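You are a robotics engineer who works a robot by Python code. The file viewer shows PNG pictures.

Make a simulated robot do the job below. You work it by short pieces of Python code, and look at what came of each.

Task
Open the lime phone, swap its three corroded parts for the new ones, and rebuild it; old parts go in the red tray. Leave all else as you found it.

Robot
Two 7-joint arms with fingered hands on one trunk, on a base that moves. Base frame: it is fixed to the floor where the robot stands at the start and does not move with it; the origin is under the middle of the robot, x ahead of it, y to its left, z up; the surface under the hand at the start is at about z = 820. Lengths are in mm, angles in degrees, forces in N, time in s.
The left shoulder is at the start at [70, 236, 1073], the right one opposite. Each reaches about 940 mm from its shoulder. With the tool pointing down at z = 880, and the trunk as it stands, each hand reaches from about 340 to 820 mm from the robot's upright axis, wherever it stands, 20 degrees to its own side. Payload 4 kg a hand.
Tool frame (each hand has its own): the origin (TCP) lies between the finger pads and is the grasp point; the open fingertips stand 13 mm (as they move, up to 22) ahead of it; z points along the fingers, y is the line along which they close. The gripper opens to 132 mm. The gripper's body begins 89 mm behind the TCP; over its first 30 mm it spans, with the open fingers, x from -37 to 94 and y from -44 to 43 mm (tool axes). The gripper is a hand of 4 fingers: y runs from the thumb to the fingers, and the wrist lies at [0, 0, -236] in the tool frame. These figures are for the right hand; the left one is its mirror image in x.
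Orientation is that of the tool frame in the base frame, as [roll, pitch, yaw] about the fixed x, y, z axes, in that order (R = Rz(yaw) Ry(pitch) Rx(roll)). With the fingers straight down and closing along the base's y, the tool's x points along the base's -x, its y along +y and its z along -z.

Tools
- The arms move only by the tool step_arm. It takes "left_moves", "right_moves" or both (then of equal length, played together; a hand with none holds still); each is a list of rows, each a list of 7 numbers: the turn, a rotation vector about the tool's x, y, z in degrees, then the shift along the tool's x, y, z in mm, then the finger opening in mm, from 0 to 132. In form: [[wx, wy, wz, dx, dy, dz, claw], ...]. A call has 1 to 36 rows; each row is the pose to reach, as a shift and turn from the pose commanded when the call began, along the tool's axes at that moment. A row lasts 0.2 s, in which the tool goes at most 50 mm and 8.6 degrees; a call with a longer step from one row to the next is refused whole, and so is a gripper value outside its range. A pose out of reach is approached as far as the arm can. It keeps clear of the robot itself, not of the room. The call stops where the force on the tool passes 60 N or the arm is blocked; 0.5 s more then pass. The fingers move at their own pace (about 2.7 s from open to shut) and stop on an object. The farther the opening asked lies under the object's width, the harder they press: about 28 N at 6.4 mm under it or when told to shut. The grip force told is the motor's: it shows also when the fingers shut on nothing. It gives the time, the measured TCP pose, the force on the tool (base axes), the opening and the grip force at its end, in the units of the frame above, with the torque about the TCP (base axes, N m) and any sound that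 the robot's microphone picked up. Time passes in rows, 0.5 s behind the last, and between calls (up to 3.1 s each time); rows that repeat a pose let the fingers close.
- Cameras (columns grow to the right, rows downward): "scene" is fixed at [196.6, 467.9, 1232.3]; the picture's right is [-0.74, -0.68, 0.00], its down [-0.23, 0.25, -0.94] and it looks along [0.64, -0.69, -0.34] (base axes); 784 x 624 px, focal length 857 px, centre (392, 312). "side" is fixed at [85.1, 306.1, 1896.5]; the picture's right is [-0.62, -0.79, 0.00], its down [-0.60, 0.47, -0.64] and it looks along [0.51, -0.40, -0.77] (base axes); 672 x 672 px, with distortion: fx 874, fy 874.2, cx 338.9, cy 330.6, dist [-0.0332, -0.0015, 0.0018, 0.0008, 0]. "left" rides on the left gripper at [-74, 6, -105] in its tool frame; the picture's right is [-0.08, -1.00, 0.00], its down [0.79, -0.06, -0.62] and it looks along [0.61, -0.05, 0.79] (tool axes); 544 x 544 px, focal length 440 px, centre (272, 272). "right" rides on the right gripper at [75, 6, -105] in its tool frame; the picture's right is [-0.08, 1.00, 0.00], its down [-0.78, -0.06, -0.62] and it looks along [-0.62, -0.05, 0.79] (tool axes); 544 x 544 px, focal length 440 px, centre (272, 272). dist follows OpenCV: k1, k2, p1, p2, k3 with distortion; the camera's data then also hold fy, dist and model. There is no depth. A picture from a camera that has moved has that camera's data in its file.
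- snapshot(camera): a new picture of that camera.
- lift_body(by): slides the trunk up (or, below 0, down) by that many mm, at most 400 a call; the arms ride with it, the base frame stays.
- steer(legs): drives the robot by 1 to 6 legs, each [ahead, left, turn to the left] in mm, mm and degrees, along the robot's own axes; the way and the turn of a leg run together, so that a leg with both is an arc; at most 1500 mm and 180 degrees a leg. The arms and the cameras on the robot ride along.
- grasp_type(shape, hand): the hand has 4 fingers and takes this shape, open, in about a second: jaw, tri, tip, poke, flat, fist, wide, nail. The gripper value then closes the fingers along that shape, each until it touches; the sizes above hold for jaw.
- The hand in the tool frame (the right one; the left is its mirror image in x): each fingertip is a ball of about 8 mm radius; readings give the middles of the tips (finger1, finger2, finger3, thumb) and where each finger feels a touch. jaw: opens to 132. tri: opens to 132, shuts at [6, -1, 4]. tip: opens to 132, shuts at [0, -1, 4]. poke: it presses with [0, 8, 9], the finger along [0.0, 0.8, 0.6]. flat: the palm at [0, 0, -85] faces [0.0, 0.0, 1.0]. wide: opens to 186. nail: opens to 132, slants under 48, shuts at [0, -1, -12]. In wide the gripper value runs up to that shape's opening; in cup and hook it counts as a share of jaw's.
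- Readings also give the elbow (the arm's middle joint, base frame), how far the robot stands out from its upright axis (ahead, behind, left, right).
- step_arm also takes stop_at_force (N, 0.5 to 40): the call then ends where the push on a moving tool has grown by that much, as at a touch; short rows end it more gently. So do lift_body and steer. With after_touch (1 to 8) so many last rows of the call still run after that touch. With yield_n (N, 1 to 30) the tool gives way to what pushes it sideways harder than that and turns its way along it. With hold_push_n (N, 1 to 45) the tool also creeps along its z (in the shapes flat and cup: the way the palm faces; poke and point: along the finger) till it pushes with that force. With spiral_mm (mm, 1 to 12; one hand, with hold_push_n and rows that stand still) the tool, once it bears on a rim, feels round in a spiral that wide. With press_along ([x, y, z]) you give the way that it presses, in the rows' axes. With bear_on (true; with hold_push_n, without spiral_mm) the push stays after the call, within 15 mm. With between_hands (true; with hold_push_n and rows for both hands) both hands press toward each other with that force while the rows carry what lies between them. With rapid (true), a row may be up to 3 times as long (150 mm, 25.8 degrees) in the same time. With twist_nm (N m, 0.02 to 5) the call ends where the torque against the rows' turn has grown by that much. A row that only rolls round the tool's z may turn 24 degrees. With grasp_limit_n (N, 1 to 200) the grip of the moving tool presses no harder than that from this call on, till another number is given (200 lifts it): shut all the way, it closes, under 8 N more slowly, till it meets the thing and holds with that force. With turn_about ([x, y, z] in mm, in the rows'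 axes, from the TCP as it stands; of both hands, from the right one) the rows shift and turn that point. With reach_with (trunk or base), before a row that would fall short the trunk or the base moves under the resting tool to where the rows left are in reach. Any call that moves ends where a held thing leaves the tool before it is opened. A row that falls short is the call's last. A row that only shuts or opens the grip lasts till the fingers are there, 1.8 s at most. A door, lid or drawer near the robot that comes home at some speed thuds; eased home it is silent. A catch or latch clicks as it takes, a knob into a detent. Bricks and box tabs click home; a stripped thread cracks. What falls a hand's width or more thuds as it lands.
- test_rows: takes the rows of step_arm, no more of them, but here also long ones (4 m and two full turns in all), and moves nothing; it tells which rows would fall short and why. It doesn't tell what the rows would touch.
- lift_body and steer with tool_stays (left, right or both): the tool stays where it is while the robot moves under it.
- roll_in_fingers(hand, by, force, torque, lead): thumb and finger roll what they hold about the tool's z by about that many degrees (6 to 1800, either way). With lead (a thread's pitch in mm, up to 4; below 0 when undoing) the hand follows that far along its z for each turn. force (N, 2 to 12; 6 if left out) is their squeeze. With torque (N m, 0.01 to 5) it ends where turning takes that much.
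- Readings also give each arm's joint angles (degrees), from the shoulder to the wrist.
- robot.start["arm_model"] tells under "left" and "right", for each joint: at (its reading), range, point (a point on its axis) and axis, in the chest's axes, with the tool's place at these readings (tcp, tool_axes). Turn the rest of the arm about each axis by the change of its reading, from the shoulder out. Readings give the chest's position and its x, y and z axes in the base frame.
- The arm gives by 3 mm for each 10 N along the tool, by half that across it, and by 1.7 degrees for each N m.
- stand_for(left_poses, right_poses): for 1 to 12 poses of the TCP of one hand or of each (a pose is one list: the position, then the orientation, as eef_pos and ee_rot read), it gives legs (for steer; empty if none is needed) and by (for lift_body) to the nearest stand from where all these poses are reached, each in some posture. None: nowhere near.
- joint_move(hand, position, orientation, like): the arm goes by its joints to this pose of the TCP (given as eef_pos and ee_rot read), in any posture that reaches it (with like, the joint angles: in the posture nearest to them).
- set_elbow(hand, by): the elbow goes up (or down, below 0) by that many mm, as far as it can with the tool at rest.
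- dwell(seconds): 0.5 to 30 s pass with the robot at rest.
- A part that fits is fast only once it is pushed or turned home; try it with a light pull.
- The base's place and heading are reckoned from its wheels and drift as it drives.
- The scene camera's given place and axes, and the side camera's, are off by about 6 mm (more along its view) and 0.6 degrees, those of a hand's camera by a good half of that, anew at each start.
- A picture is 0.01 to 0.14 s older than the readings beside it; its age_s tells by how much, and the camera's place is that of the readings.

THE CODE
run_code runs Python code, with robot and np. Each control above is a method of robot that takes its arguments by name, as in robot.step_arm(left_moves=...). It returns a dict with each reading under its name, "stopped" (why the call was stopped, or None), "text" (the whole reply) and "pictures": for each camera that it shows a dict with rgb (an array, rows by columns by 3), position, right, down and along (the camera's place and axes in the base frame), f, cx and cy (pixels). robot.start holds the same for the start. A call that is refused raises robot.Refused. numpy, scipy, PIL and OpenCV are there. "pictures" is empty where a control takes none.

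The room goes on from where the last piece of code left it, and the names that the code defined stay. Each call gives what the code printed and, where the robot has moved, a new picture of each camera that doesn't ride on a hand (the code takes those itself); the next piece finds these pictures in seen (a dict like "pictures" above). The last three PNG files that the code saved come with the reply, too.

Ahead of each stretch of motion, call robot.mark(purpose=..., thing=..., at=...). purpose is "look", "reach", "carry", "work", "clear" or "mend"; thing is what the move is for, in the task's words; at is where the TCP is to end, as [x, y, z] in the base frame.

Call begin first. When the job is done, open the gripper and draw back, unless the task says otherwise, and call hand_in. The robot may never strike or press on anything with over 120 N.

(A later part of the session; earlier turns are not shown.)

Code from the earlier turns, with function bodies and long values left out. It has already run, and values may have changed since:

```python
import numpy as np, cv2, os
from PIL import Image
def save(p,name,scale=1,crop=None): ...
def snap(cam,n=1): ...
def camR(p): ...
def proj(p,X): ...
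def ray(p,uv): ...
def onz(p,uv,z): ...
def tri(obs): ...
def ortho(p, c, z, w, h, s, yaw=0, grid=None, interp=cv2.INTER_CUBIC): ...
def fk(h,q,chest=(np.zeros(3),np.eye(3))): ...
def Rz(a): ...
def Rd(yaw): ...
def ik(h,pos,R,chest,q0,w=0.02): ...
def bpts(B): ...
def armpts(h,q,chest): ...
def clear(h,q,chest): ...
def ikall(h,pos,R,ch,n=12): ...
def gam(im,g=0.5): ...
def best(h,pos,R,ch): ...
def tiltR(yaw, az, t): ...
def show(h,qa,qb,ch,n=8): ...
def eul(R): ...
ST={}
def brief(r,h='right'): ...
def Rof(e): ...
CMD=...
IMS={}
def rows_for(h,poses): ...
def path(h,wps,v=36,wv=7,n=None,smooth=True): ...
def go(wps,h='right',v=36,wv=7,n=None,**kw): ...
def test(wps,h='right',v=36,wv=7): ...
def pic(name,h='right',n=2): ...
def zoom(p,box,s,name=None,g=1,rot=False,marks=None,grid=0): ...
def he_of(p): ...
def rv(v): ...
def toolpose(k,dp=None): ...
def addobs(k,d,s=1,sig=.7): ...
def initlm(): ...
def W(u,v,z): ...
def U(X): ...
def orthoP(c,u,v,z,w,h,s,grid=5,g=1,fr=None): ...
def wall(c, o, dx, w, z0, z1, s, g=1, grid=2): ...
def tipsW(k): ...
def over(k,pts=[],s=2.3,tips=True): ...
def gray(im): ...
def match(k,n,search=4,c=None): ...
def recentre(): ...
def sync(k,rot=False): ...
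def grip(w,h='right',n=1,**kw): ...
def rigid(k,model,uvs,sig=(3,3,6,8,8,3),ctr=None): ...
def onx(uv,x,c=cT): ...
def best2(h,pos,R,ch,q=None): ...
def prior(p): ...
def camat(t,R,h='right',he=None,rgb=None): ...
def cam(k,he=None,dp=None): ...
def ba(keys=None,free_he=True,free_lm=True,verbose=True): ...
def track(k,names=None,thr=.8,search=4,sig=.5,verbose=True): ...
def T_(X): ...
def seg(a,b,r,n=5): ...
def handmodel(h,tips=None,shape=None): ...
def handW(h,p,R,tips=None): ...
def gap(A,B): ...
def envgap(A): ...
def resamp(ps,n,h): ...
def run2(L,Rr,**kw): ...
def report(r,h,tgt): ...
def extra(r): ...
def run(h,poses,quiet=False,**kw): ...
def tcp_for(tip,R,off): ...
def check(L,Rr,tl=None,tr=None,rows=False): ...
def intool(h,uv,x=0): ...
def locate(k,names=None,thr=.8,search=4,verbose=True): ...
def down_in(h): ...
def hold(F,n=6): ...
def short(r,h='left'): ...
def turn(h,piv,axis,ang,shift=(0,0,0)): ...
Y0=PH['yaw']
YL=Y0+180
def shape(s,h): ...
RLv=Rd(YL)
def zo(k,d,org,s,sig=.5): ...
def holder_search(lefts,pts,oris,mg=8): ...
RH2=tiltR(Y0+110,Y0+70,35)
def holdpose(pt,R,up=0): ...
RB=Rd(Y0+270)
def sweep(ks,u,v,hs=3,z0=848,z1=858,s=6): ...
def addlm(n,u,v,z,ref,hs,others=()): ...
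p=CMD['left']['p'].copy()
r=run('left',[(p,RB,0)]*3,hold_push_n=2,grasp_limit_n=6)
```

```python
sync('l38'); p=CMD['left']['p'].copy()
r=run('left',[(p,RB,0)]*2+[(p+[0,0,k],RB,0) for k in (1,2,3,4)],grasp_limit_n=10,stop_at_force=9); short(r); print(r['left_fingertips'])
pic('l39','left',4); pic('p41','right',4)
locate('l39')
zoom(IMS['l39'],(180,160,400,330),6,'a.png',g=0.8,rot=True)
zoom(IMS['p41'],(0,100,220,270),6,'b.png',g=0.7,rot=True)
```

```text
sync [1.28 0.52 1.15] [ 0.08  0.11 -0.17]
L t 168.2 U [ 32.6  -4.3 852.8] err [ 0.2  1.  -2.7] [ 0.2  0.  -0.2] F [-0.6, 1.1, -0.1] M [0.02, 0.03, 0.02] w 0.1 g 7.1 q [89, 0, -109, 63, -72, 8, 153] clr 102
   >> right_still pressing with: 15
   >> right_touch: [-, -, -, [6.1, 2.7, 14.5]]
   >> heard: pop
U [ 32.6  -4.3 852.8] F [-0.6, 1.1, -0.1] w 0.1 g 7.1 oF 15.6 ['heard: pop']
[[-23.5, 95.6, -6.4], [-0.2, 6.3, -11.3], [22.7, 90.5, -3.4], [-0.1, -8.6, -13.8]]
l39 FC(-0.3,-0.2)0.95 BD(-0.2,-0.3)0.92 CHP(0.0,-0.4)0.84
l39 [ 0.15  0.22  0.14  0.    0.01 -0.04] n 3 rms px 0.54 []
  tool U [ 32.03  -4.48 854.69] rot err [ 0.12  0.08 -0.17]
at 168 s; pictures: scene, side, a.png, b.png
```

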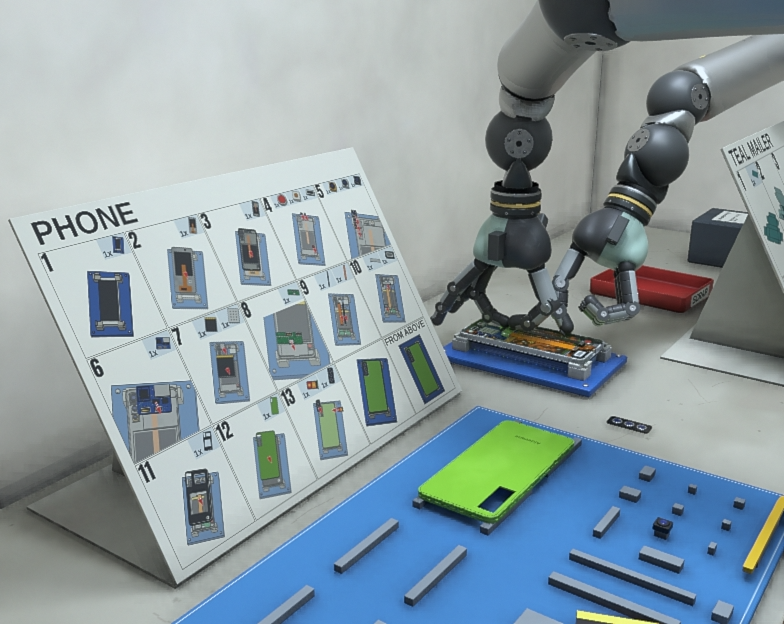

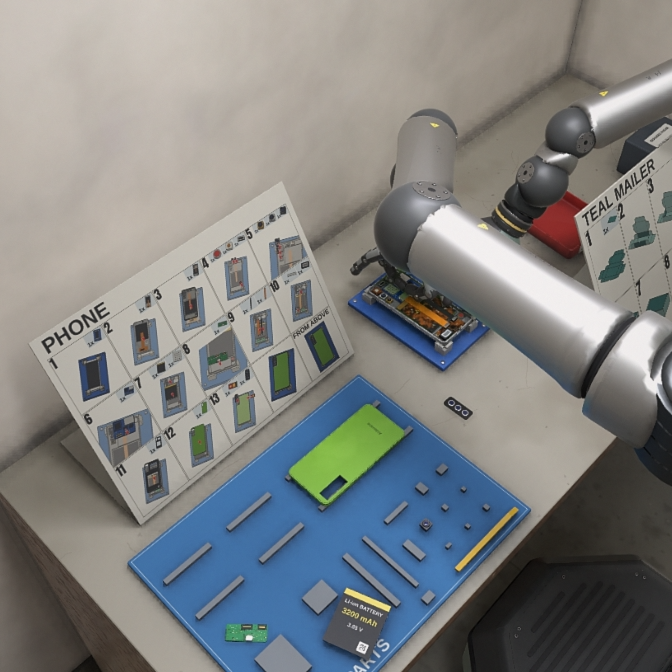

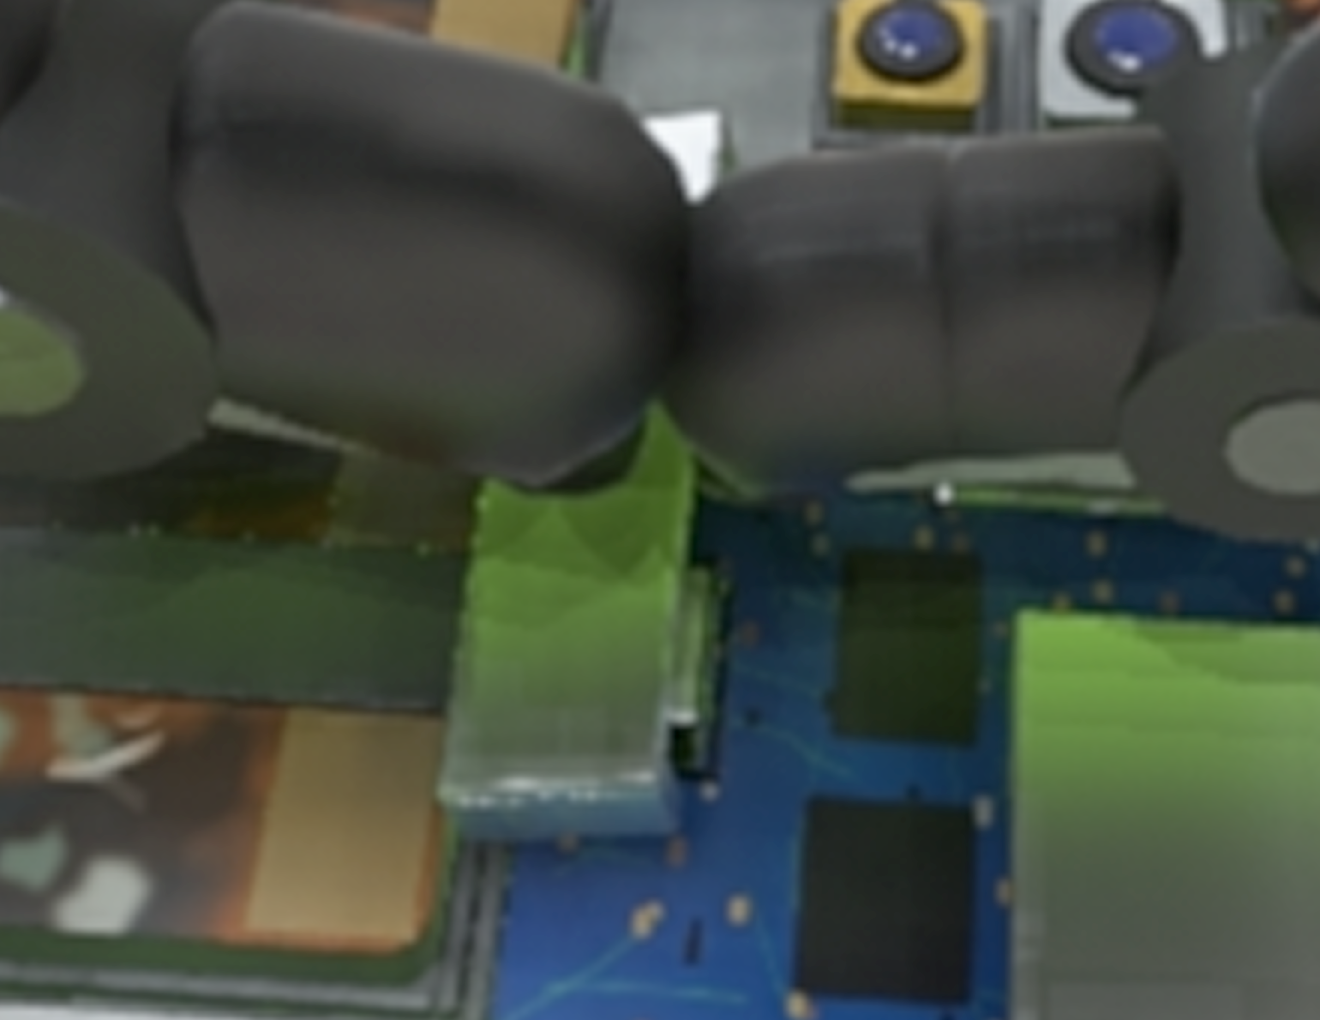

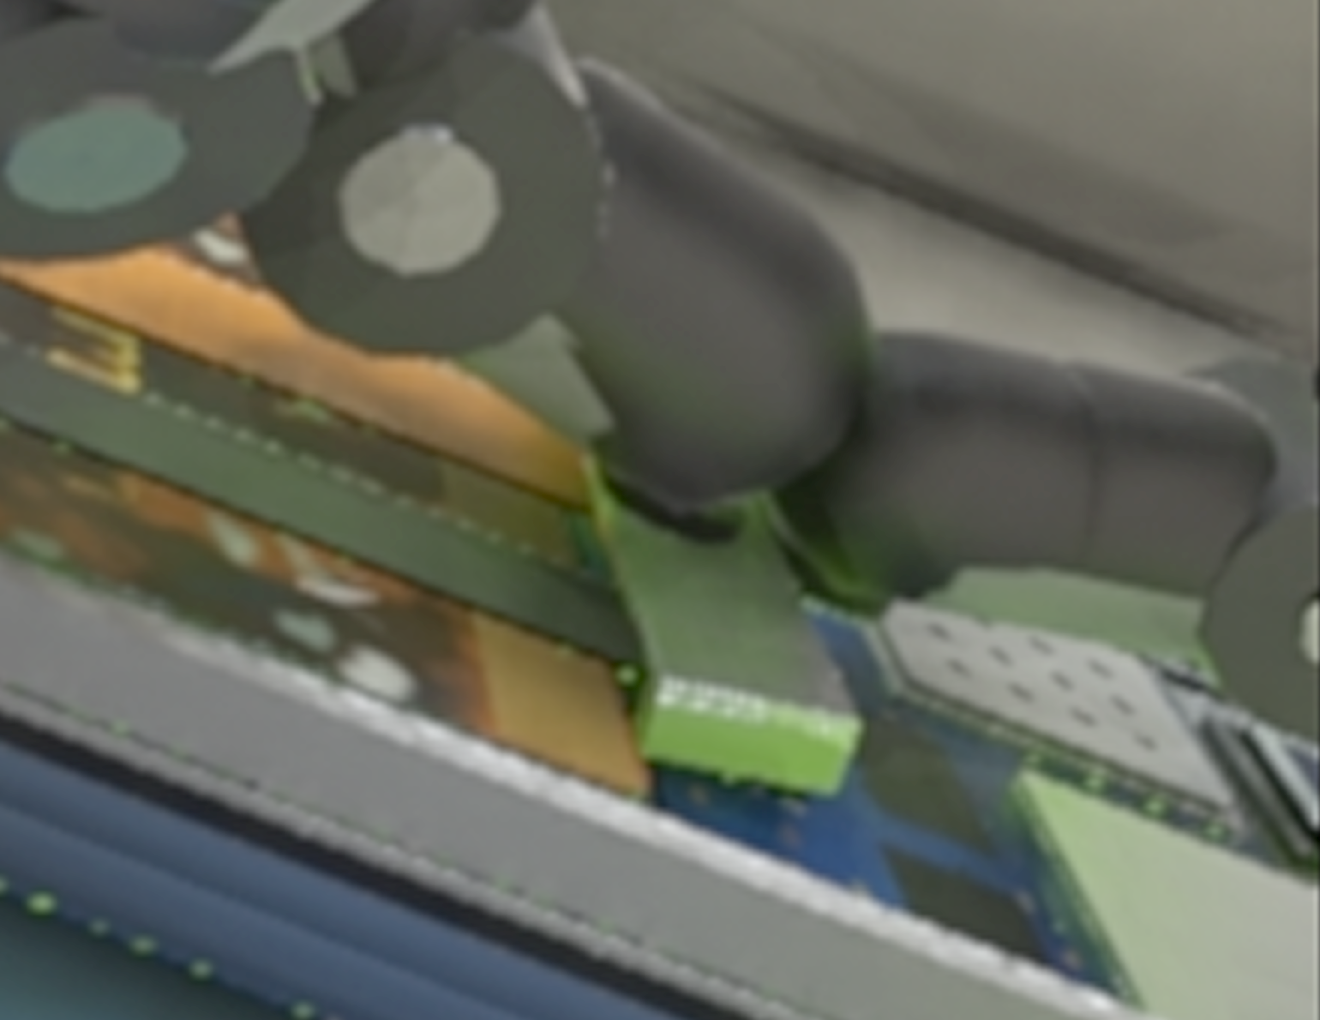

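```python
sync('l39'); p=CMD['left']['p'].copy()
robot.mark(purpose='mend',thing='metal bracket (slipped from the nails)',at=[float(x) for x in p+[0,0,12]])
r=run('left',[(p,RB,8),(p+[0,0,1],RB,14),(p+[0,0,6],RB,20),(p+[0,0,12],RB,26)],grasp_limit_n=4)
pic('l40','left',4); pic('p42','right',4)
locate('l40'); locate('p42')
zoom(IMS['l40'],(180,130,400,300),6,'a.png',g=0.8,rot=True)
zoom(IMS['p42'],(0,100,220,270),6,'b.png',g=0.7,rot=True)
ims=[orthoP(cam(k),5,-3,854.6,50,60,10,grid=5,g=.7) for k in ('l35','l33','p37')]
Image.fromarray(np.hstack(ims)).save('c.png')
```

```text
sync [-0.29  0.69 -0.77] [ 0.12  0.08 -0.17]
L t 170.3 U [ 33.2  -2.9 866.2] err [ 0.9  1.7 -0.5] [ 0.2 -0.1 -0.2] F [-0.2, 0.0, -0.5] M [0.05, 0.01, -0.02] w 23.7 g 0.1 q [90, 0, -109, 63, -73, 8, 153] clr 102
   >> right_still pressing with: 15
   >> right_touch: [-, -, -, [6.4, 3.1, 13.8]]
l40 FC(-0.9,0.1)0.97 EP(-0.9,-1.0)0.91 BC(-1.0,0.0)0.97 BD(-1.0,-0.1)0.97 CHP(-0.7,-0.1)0.84
l40 [ 0.8   0.26 -0.13  0.03 -0.04  0.03] n 5 rms px 1.04 [('EP', 2.1)]
  tool U [ 33.1   -4.13 866.62] rot err [ 0.14 -0.03 -0.08]
p42 c1(1.2,2.4)0.93 BC(0.5,1.7)0.90 BD(0.7,1.5)0.97 CHP(0.7,1.0)0.80
p42 [-0.23 -0.32 -0.57 -0.02 -0.01 -0.06] n 4 rms px 0.45 []
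  tool U [-33.58 -29.96 868.25] rot err [ 0.38 -0.19 -0.42]
at 170 s; pictures: scene, side, a.png, b.png, c.png
```

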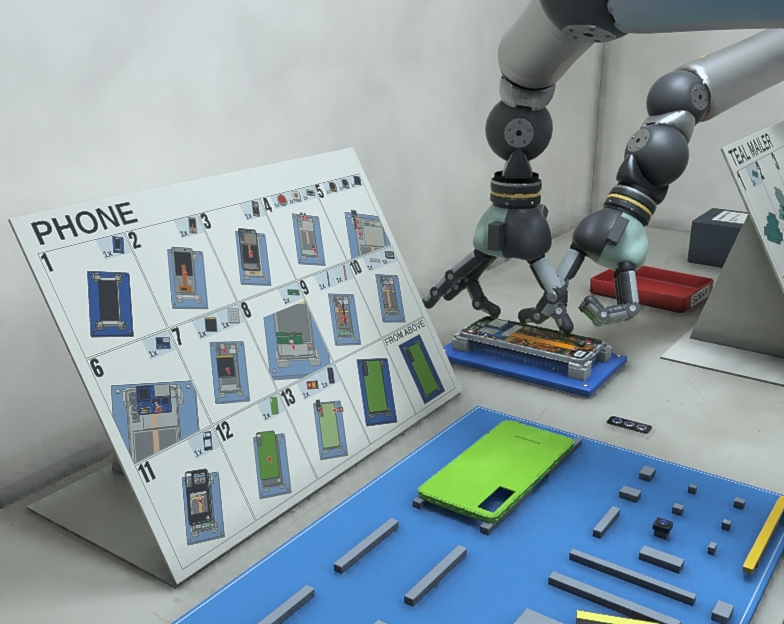

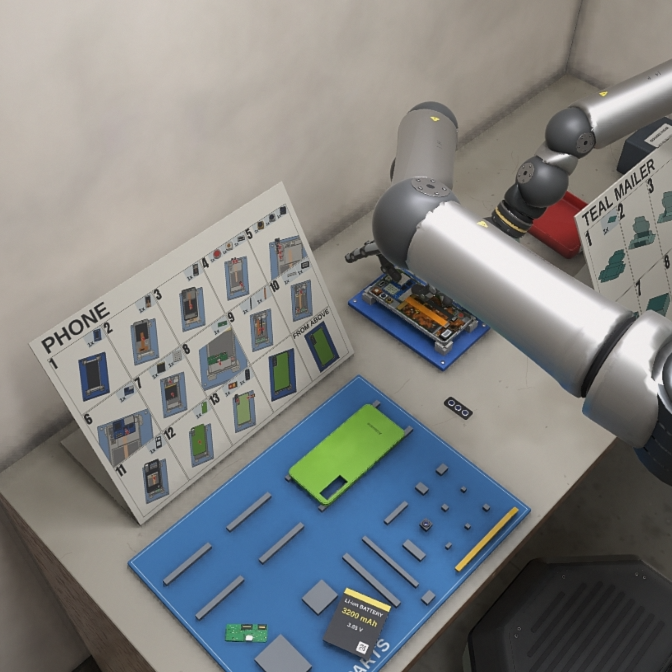

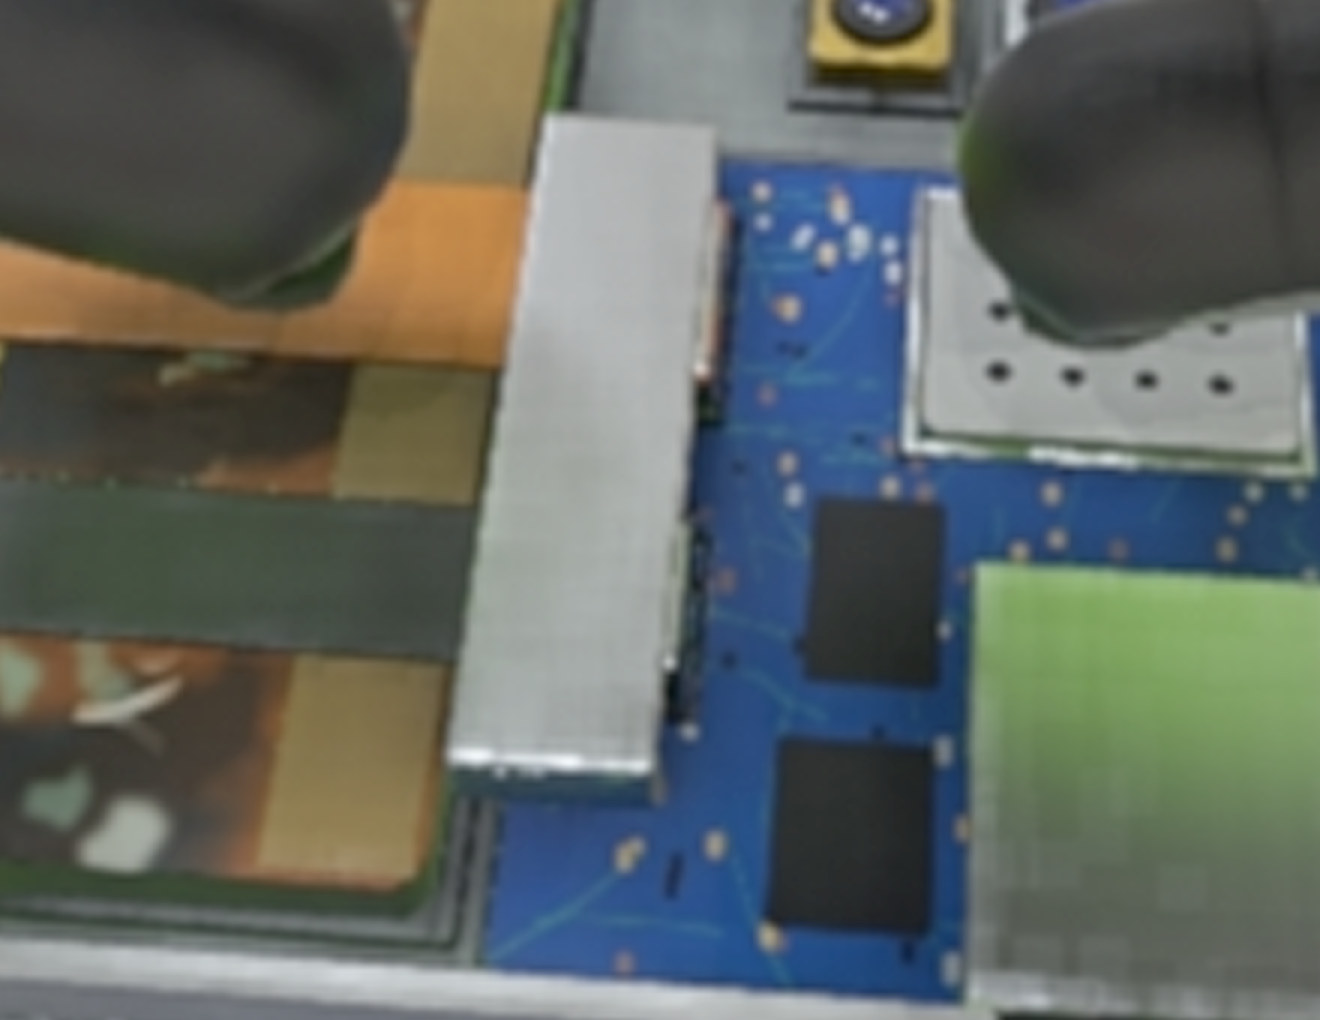

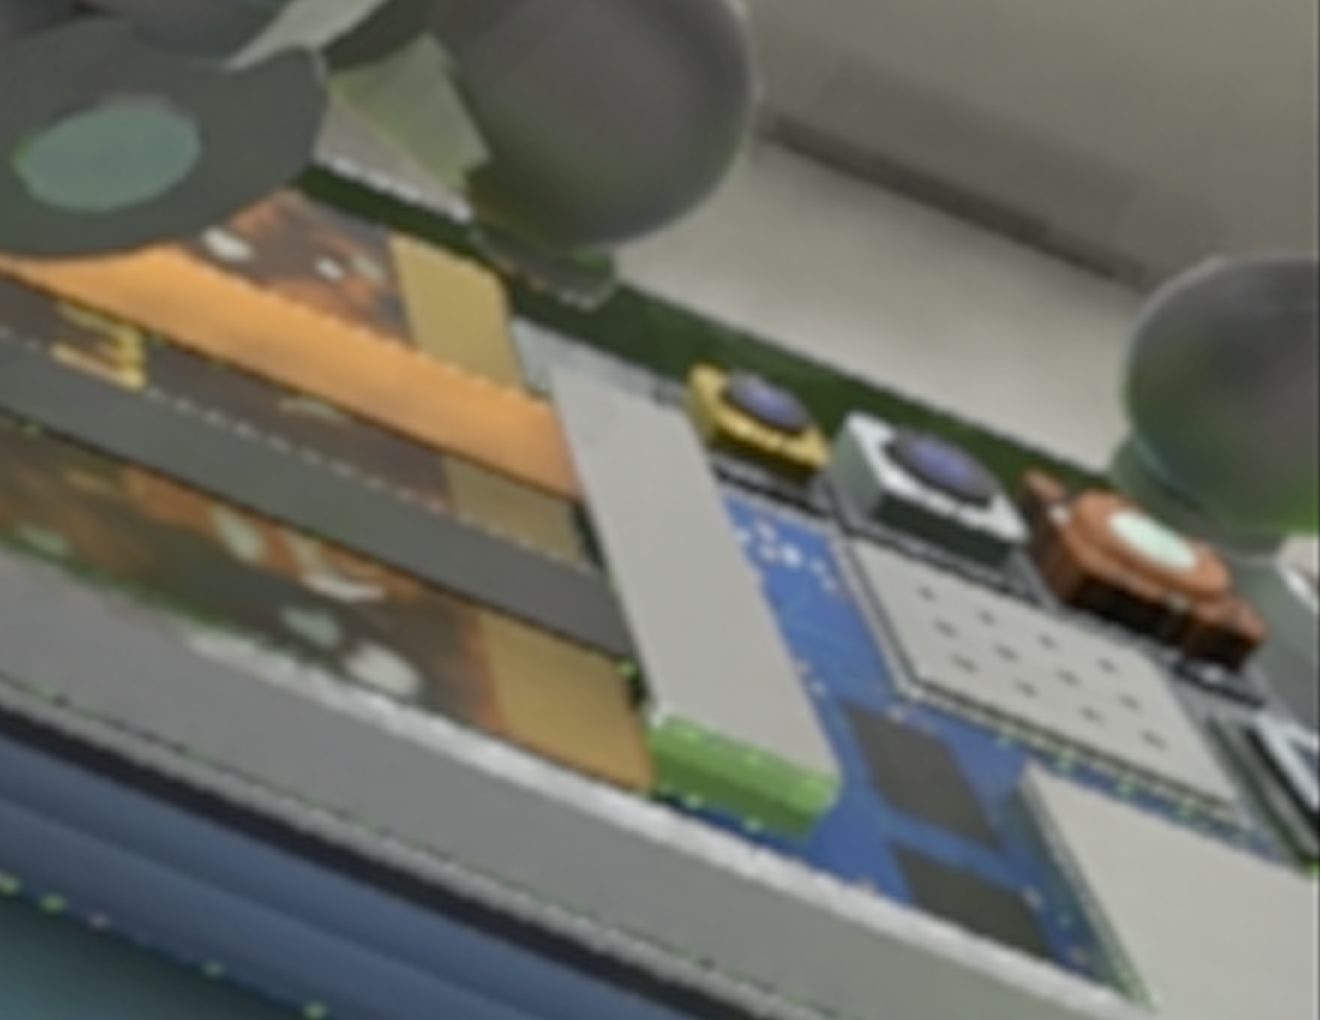

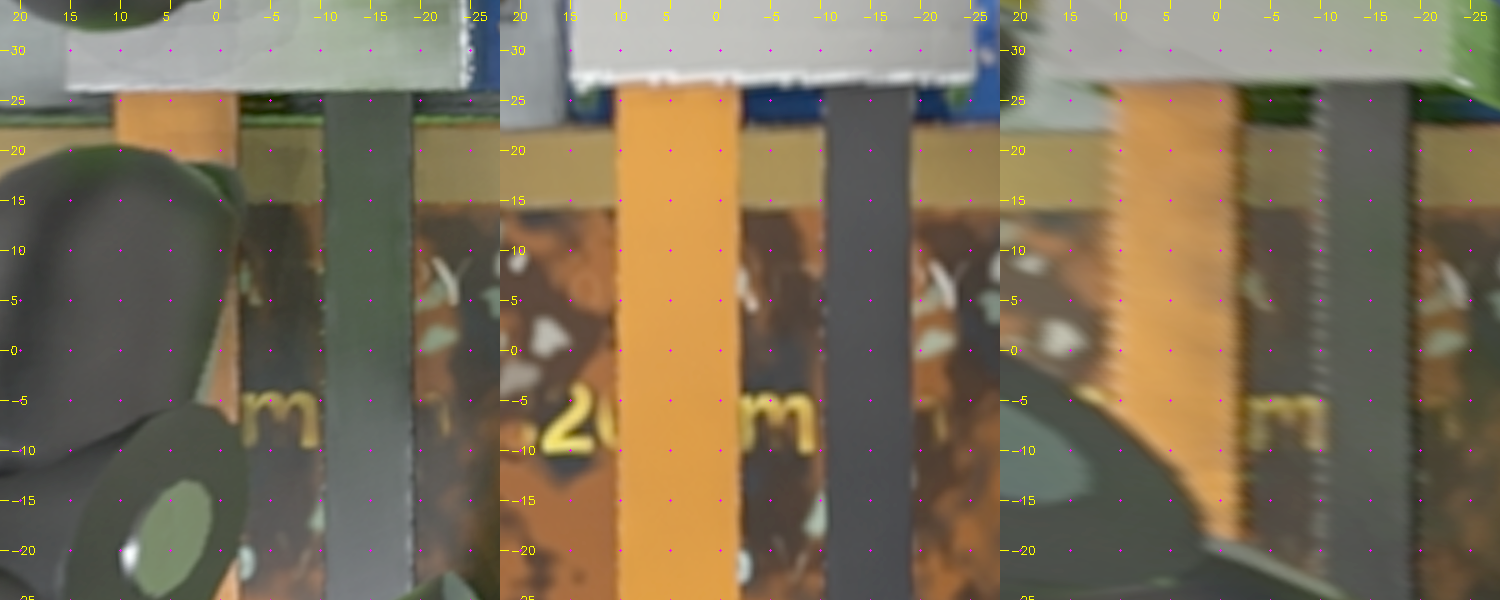

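```python
def rz(k,box,s,pts):  # points in a rotated zoom
    return [np.array([box[2],box[3]],float)-np.array(p,float)/s for p in pts]
A=rz('l40',(180,130,400,300),6,[(545,113),(716,126),(448,752),(652,765)]); B=rz('p42',(0,100,220,270),6,[(551,368),(683,408),(655,712),(838,778)])
for a,b in zip(A,B):
    X,e=tri([(cam('l40'),a),(cam('p42'),b)]); print(U(X).round(1),e)
oris=[(110,70,35),(135,45,35),(150,60,35),(150,90,35),(180,90,25),(180,90,35),(180,120,30),(200,130,30),(90,60,35),(90,30,35)]
for u in (-14,0):
    print('flex at',u); holder_search([(u,3.5,851,180),(u,-15.6,851,180)],[(-61,-28,853),(-45,-25,854),(-68,-10,851.5),(45,-12,852),(55,5,853),(55,-20,854)],oris,mg=6)
```

```text
[ 23.   14.7 855.8] [array([-0.9, -0.8]), array([0.6, 0.9])]
[ 32.3  14.7 856.2] [array([0.5, 0.5]), array([-0.4, -0.5])]
[ 23.1 -24.4 855.3] [array([-0.2, -0.2]), array([0.2, 0.2])]
[ 32.8 -24.4 855.7] [array([0., 0.]), array([-0., -0.])]
flex at -14
((180, 120, 30), (55, -20, 854), 14, 123, 0.0, array([  88.,    8., -117.,   48.,  -57.,   45., -131.]))
((200, 130, 30), (45, -12, 852), 7, 116, 0.01, array([  88.,    1., -124.,   40.,  -60.,   54., -151.]))
((200, 130, 30), (55, -20, 854), 18, 123, 0.01, array([  87.,   -2., -128.,   34.,  -60.,   59., -153.]))
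flex at 0
((200, 130, 30), (55, -20, 854), 7, 123, 0.01, array([  87.,   -2., -128.,   34.,  -60.,   59., -153.]))
at 170 s; pictures: none, as the robot has not moved
```

```python
sync('l40')
def unhold(k=None,F=15):
    p=toolpose(k)[0] if k else np.array(ST['right_eef_pos'])
    CMD['right']['p']=p-np.array([0,0,0.47*F]); return p
pr=unhold('p42',15)
RF=tiltR(Y0+180,Y0+120,30)
Rp=path('right',[(pr+[0,0,8],RH2,0),(W(-36,-95,888),RH2,0),(W(10,-180,895),tiltR(Y0+135,Y0+85,34),0),(W(70,-170,900),tiltR(Y0+160,Y0+105,32),0)],v=32,wv=7)
pBr=W(27.9,-6.2,862)
Lp=path('left',[(W(32,0,872),RB,30)],n=3)
c0=dict(CMD['left']); CMD['left'].update(p=Lp[-1][0],R=Lp[-1][1],w=30)
Lp+=path('left',[(W(29,-3,872),Rd(YL+20),40),(pBr,RLv,40)],v=30,wv=7.8); CMD['left'].update(c0)
robot.mark(purpose='reach',thing='metal bracket',at=[float(x) for x in W(27.9,-6.2,851)])
if check(Lp,Rp,rows=True):
    r=run2(Lp,Rp)
    pic('l41','left',4); pic('p43','right',4)
    locate('l41'); locate('p43')
    zoom(IMS['l41'],(0,0,544,544),2.3,'a.png',g=0.8,rot=True)
    zoom(IMS['p43'],(0,0,544,544),2.3,'b.png',g=0.8,rot=True)
```

```text
sync [ 1.01  0.51 -0.07] [ 0.14 -0.03 -0.08]
rows 17 hand gap min 17 end 46 env L 72 R 52
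['every row is in reach']
L t 174.6 U [ 25.1  -7.5 861.3] err [-2.6 -1.7 -0.7] [0.2 0.  0.1] F [1.0, -0.1, -0.1] M [0.01, -0.03, 0.01] w 37.5 g 0.1 q [99, -2, -126, 71, -57, 20, 76] clr 106
R t 174.6 U [  67.1 -171.7  897.7] err [-2.6 -2.1 -2.3] [ 0.2  0.5 -0.6] F [0.3, -0.3, 1.2] M [0.02, 0.0, 0.0] w 0.1 g 0.1 q [93, 32, -117, 66, -52, 42, -116] clr 126
l41 D3(1.9,-0.9)0.98 D4(1.3,-1.2)0.88 FC(0.9,-0.8)0.95 EP(1.0,-0.3)0.98 c1(1.0,-0.7)0.99 BA(0.7,-0.7)0.97 BC(0.7,-0.7)0.99 BD(0.6,-0.9)0.98 BF(0.6,-0.6)0.99 CHP(0.6,-0.7)0.90
l41 [-0.63  0.66 -0.31 -0.03  0.11  0.01] n 10 rms px 0.41 []
  tool U [ 25.71  -5.83 861.97] rot err [0.11 0.13 0.07]
p43 D2(-1.0,2.4)0.83 FC(-0.5,2.4)0.88 EP(-0.5,2.6)0.97 c1(-0.7,2.7)0.92
p43 [ 0.28 -0.82 -0.69 -0.03 -0.02  0.02] n 4 rms px 0.49 []
  tool U [  68.65 -171.7   897.97] rot err [ 0.09  0.29 -0.44]
at 175 s; pictures: scene, side, a.png, b.png
```

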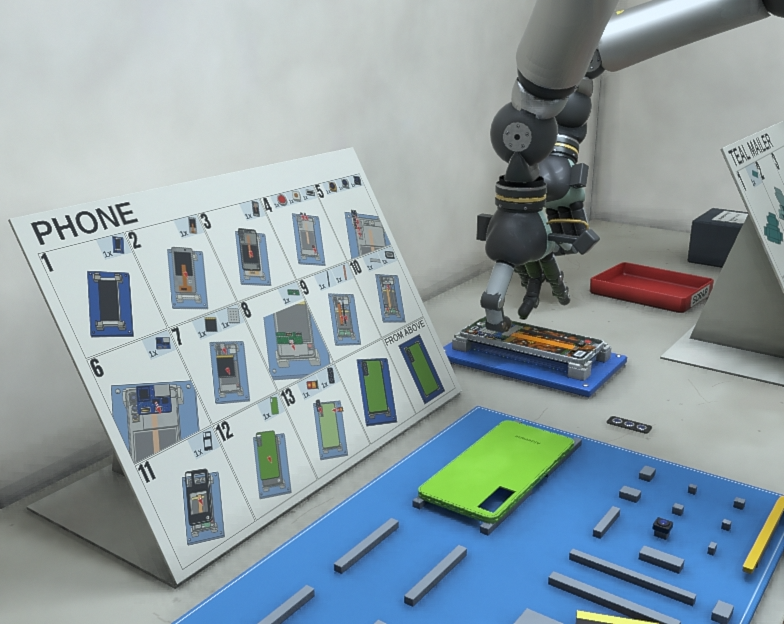

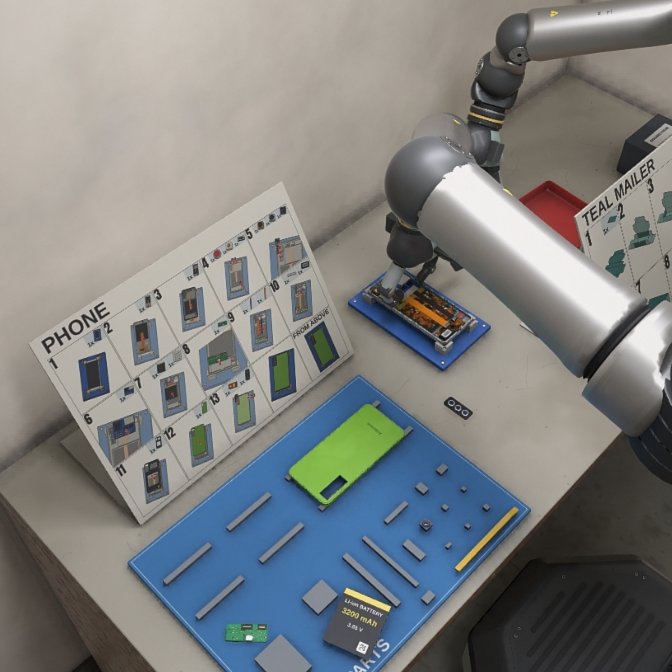

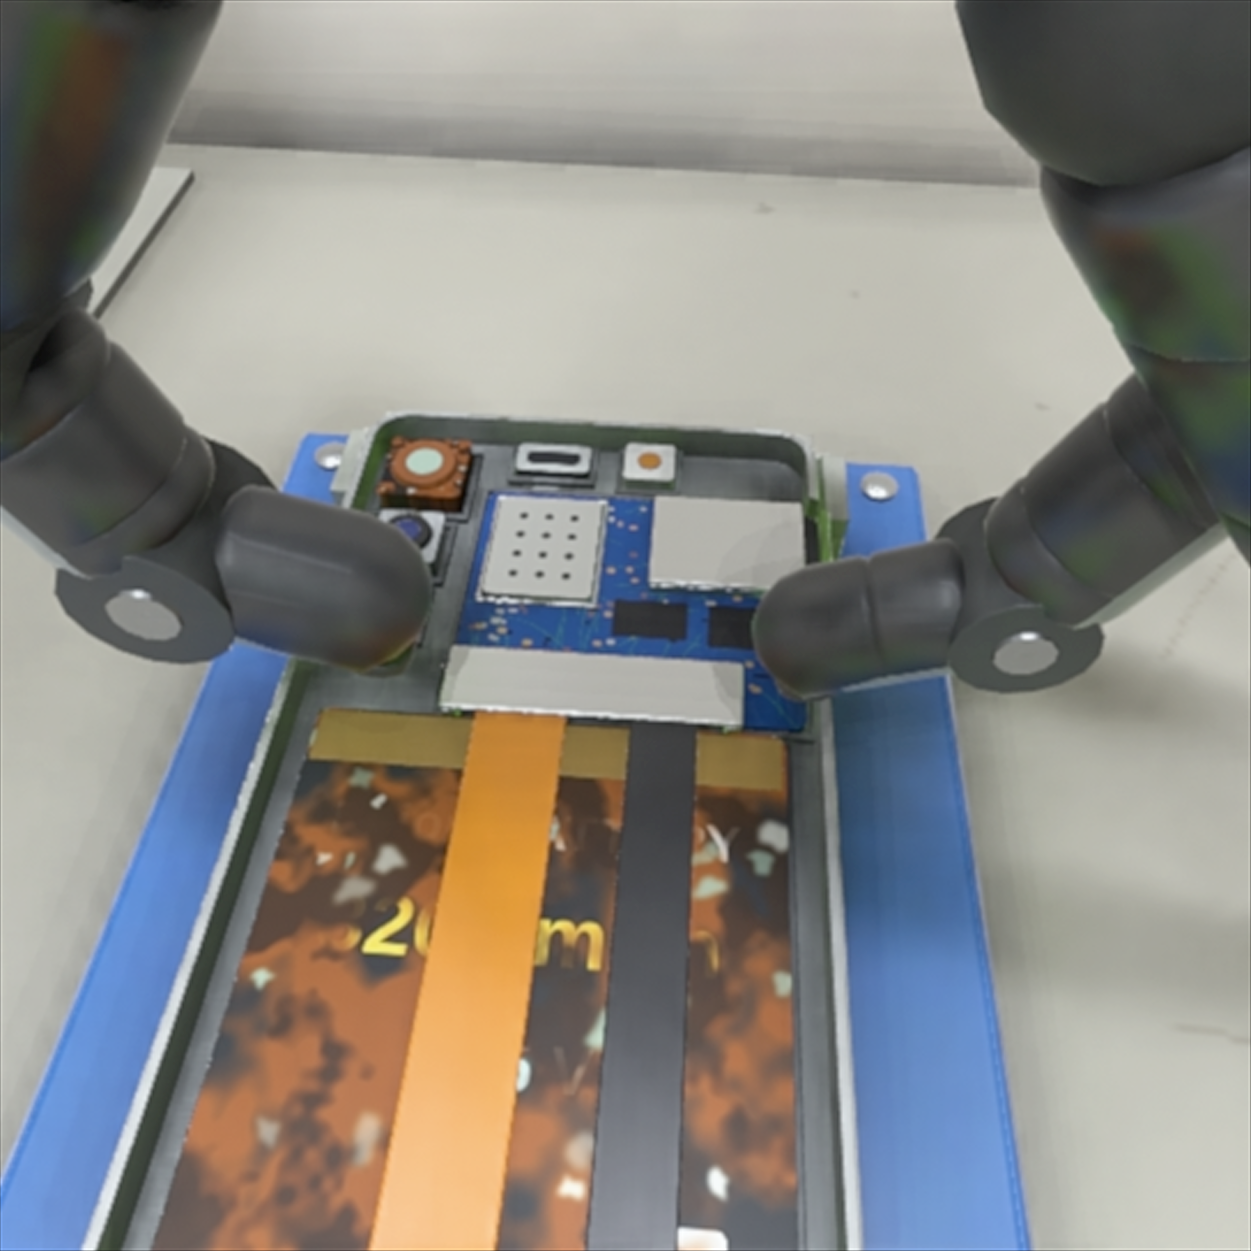

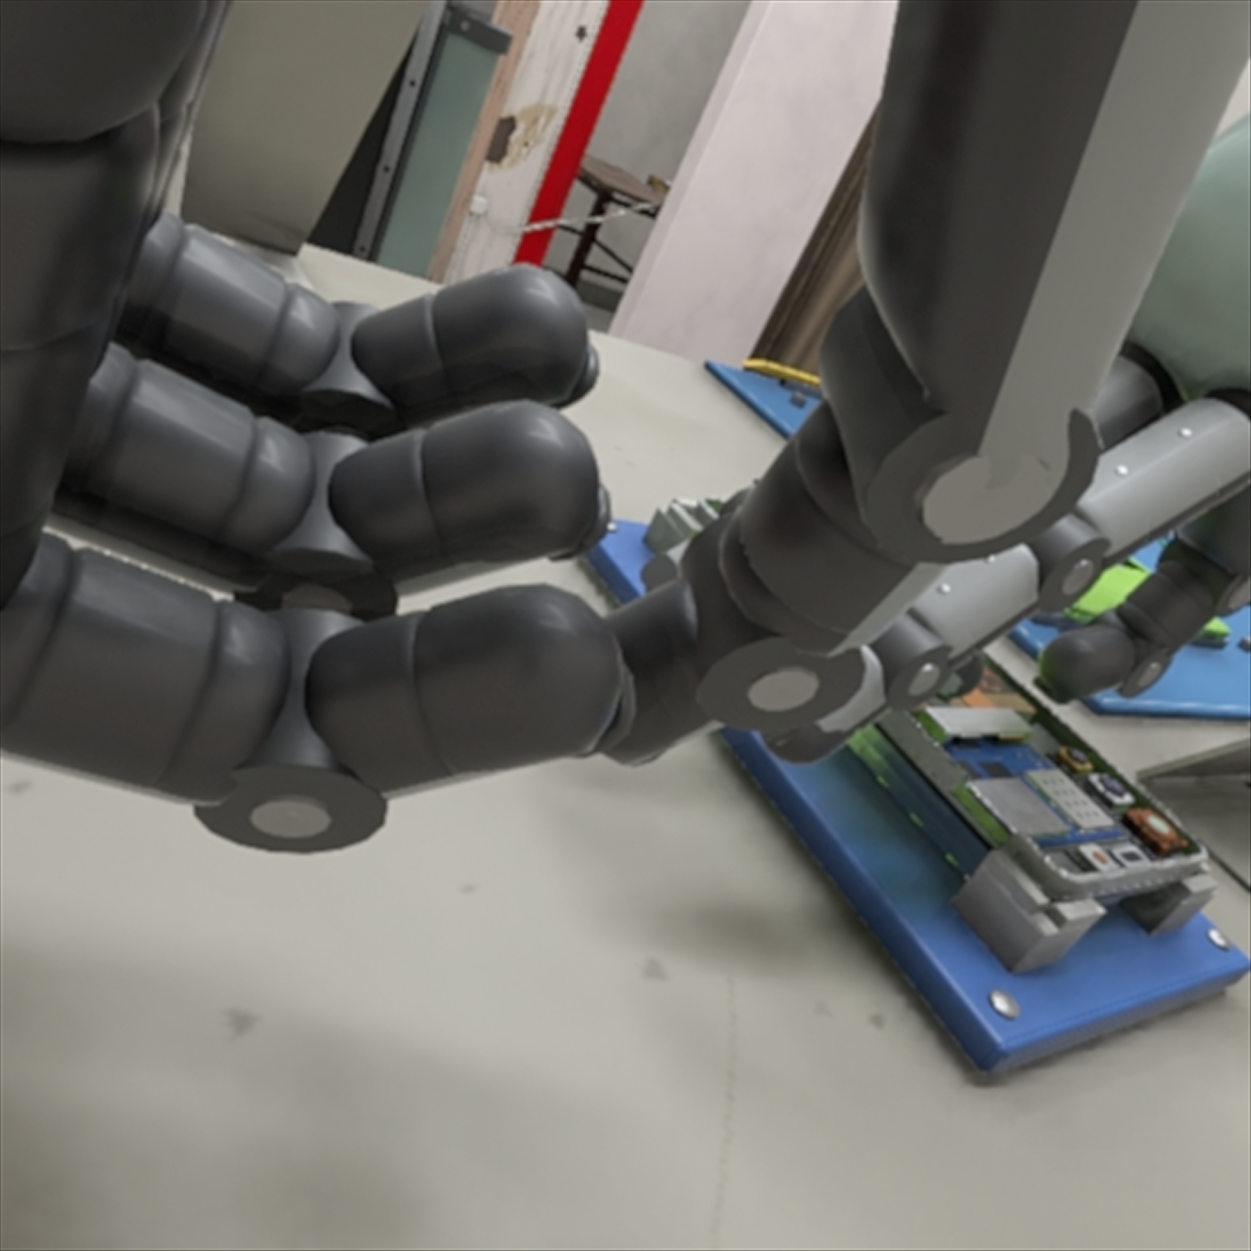

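```python
sync('l41'); sync('p43')
for uv in [(412,655),(778,685)]: print(intool('left',544-np.array(uv)/2.3).round(1))
p=W(27.9,-6.1,853.5)
r=run('left',path('left',[(p,RLv,40)],n=2)); 
r=run('left',[(p,RLv,40)]*4,hold_push_n=1.5); short(r)
pic('l42','left',4); pic('p44','right',4)
locate('l42')
zoom(IMS['l42'],(160,190,400,330),6,'a.png',g=0.8,rot=True)
zoom(IMS['p44'],(30,170,200,290),8,'b.png',g=0.7,rot=True)
```

```text
sync [-2.22  0.03 -0.03] [0.11 0.13 0.07]
sync [-1.07 -1.89 -2.03] [ 0.09  0.29 -0.44]
[  0.  -23.9  -0.9]
[ 0.  23.2  0.4]
L t 175.5 U [ 28.1  -6.9 851.6] err [ 0.3 -0.8 -1.9] [0.2 0.1 0.1] F [0.3, 0.1, 0.0] M [-0.01, -0.02, 0.0] w 37.5 g 0.1 q [98, -3, -127, 69, -56, 20, 75] clr 103
L t 176.4 U [ 28.6  -7.3 851.1] err [ 0.8 -1.1 -2.4] [0.1 0.  0.1] F [0.0, -0.1, 2.2] M [-0.07, -0.03, 0.02] w 38.8 g 0.0 q [98, -3, -127, 69, -56, 20, 75] clr 103
   >> left_mean force: [-0.35, 0.14, 0.62]
   >> left_touch: [-, [-0.1, 29.1, -2.4], -, -]
   >> right_mean force: [0.01, 0.23, -0.12]
U [ 28.6  -7.3 851.1] F [0.0, -0.1, 2.2] w 38.8 g 0.0 oF 0.1 ['left_mean force: [-0.35, 0.14, 0.62]', 'left_touch: [-, [-0.1, 29.1, -2.4], -, -]']
l42 D3(-1.9,-0.8)0.98 D4(-1.3,-0.5)0.87 FC(-1.5,-1.1)0.96 EP(-1.3,-1.2)0.97 c1(-1.3,-1.6)0.99 BA(-0.5,-1.4)0.97 BC(-0.4,-1.1)0.98 BD(-0.6,-1.0)0.97 BF(-0.1,-1.5)0.98 CHP(-1.2,-0.9)0.89
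l42 [-0.26  0.96  1.31 -0.01  0.05 -0.  ] n 10 rms px 0.31 []
  tool U [ 27.97  -6.41 852.97] rot err [0.06 0.08 0.09]
at 176 s; pictures: scene, side, a.png, b.png
```

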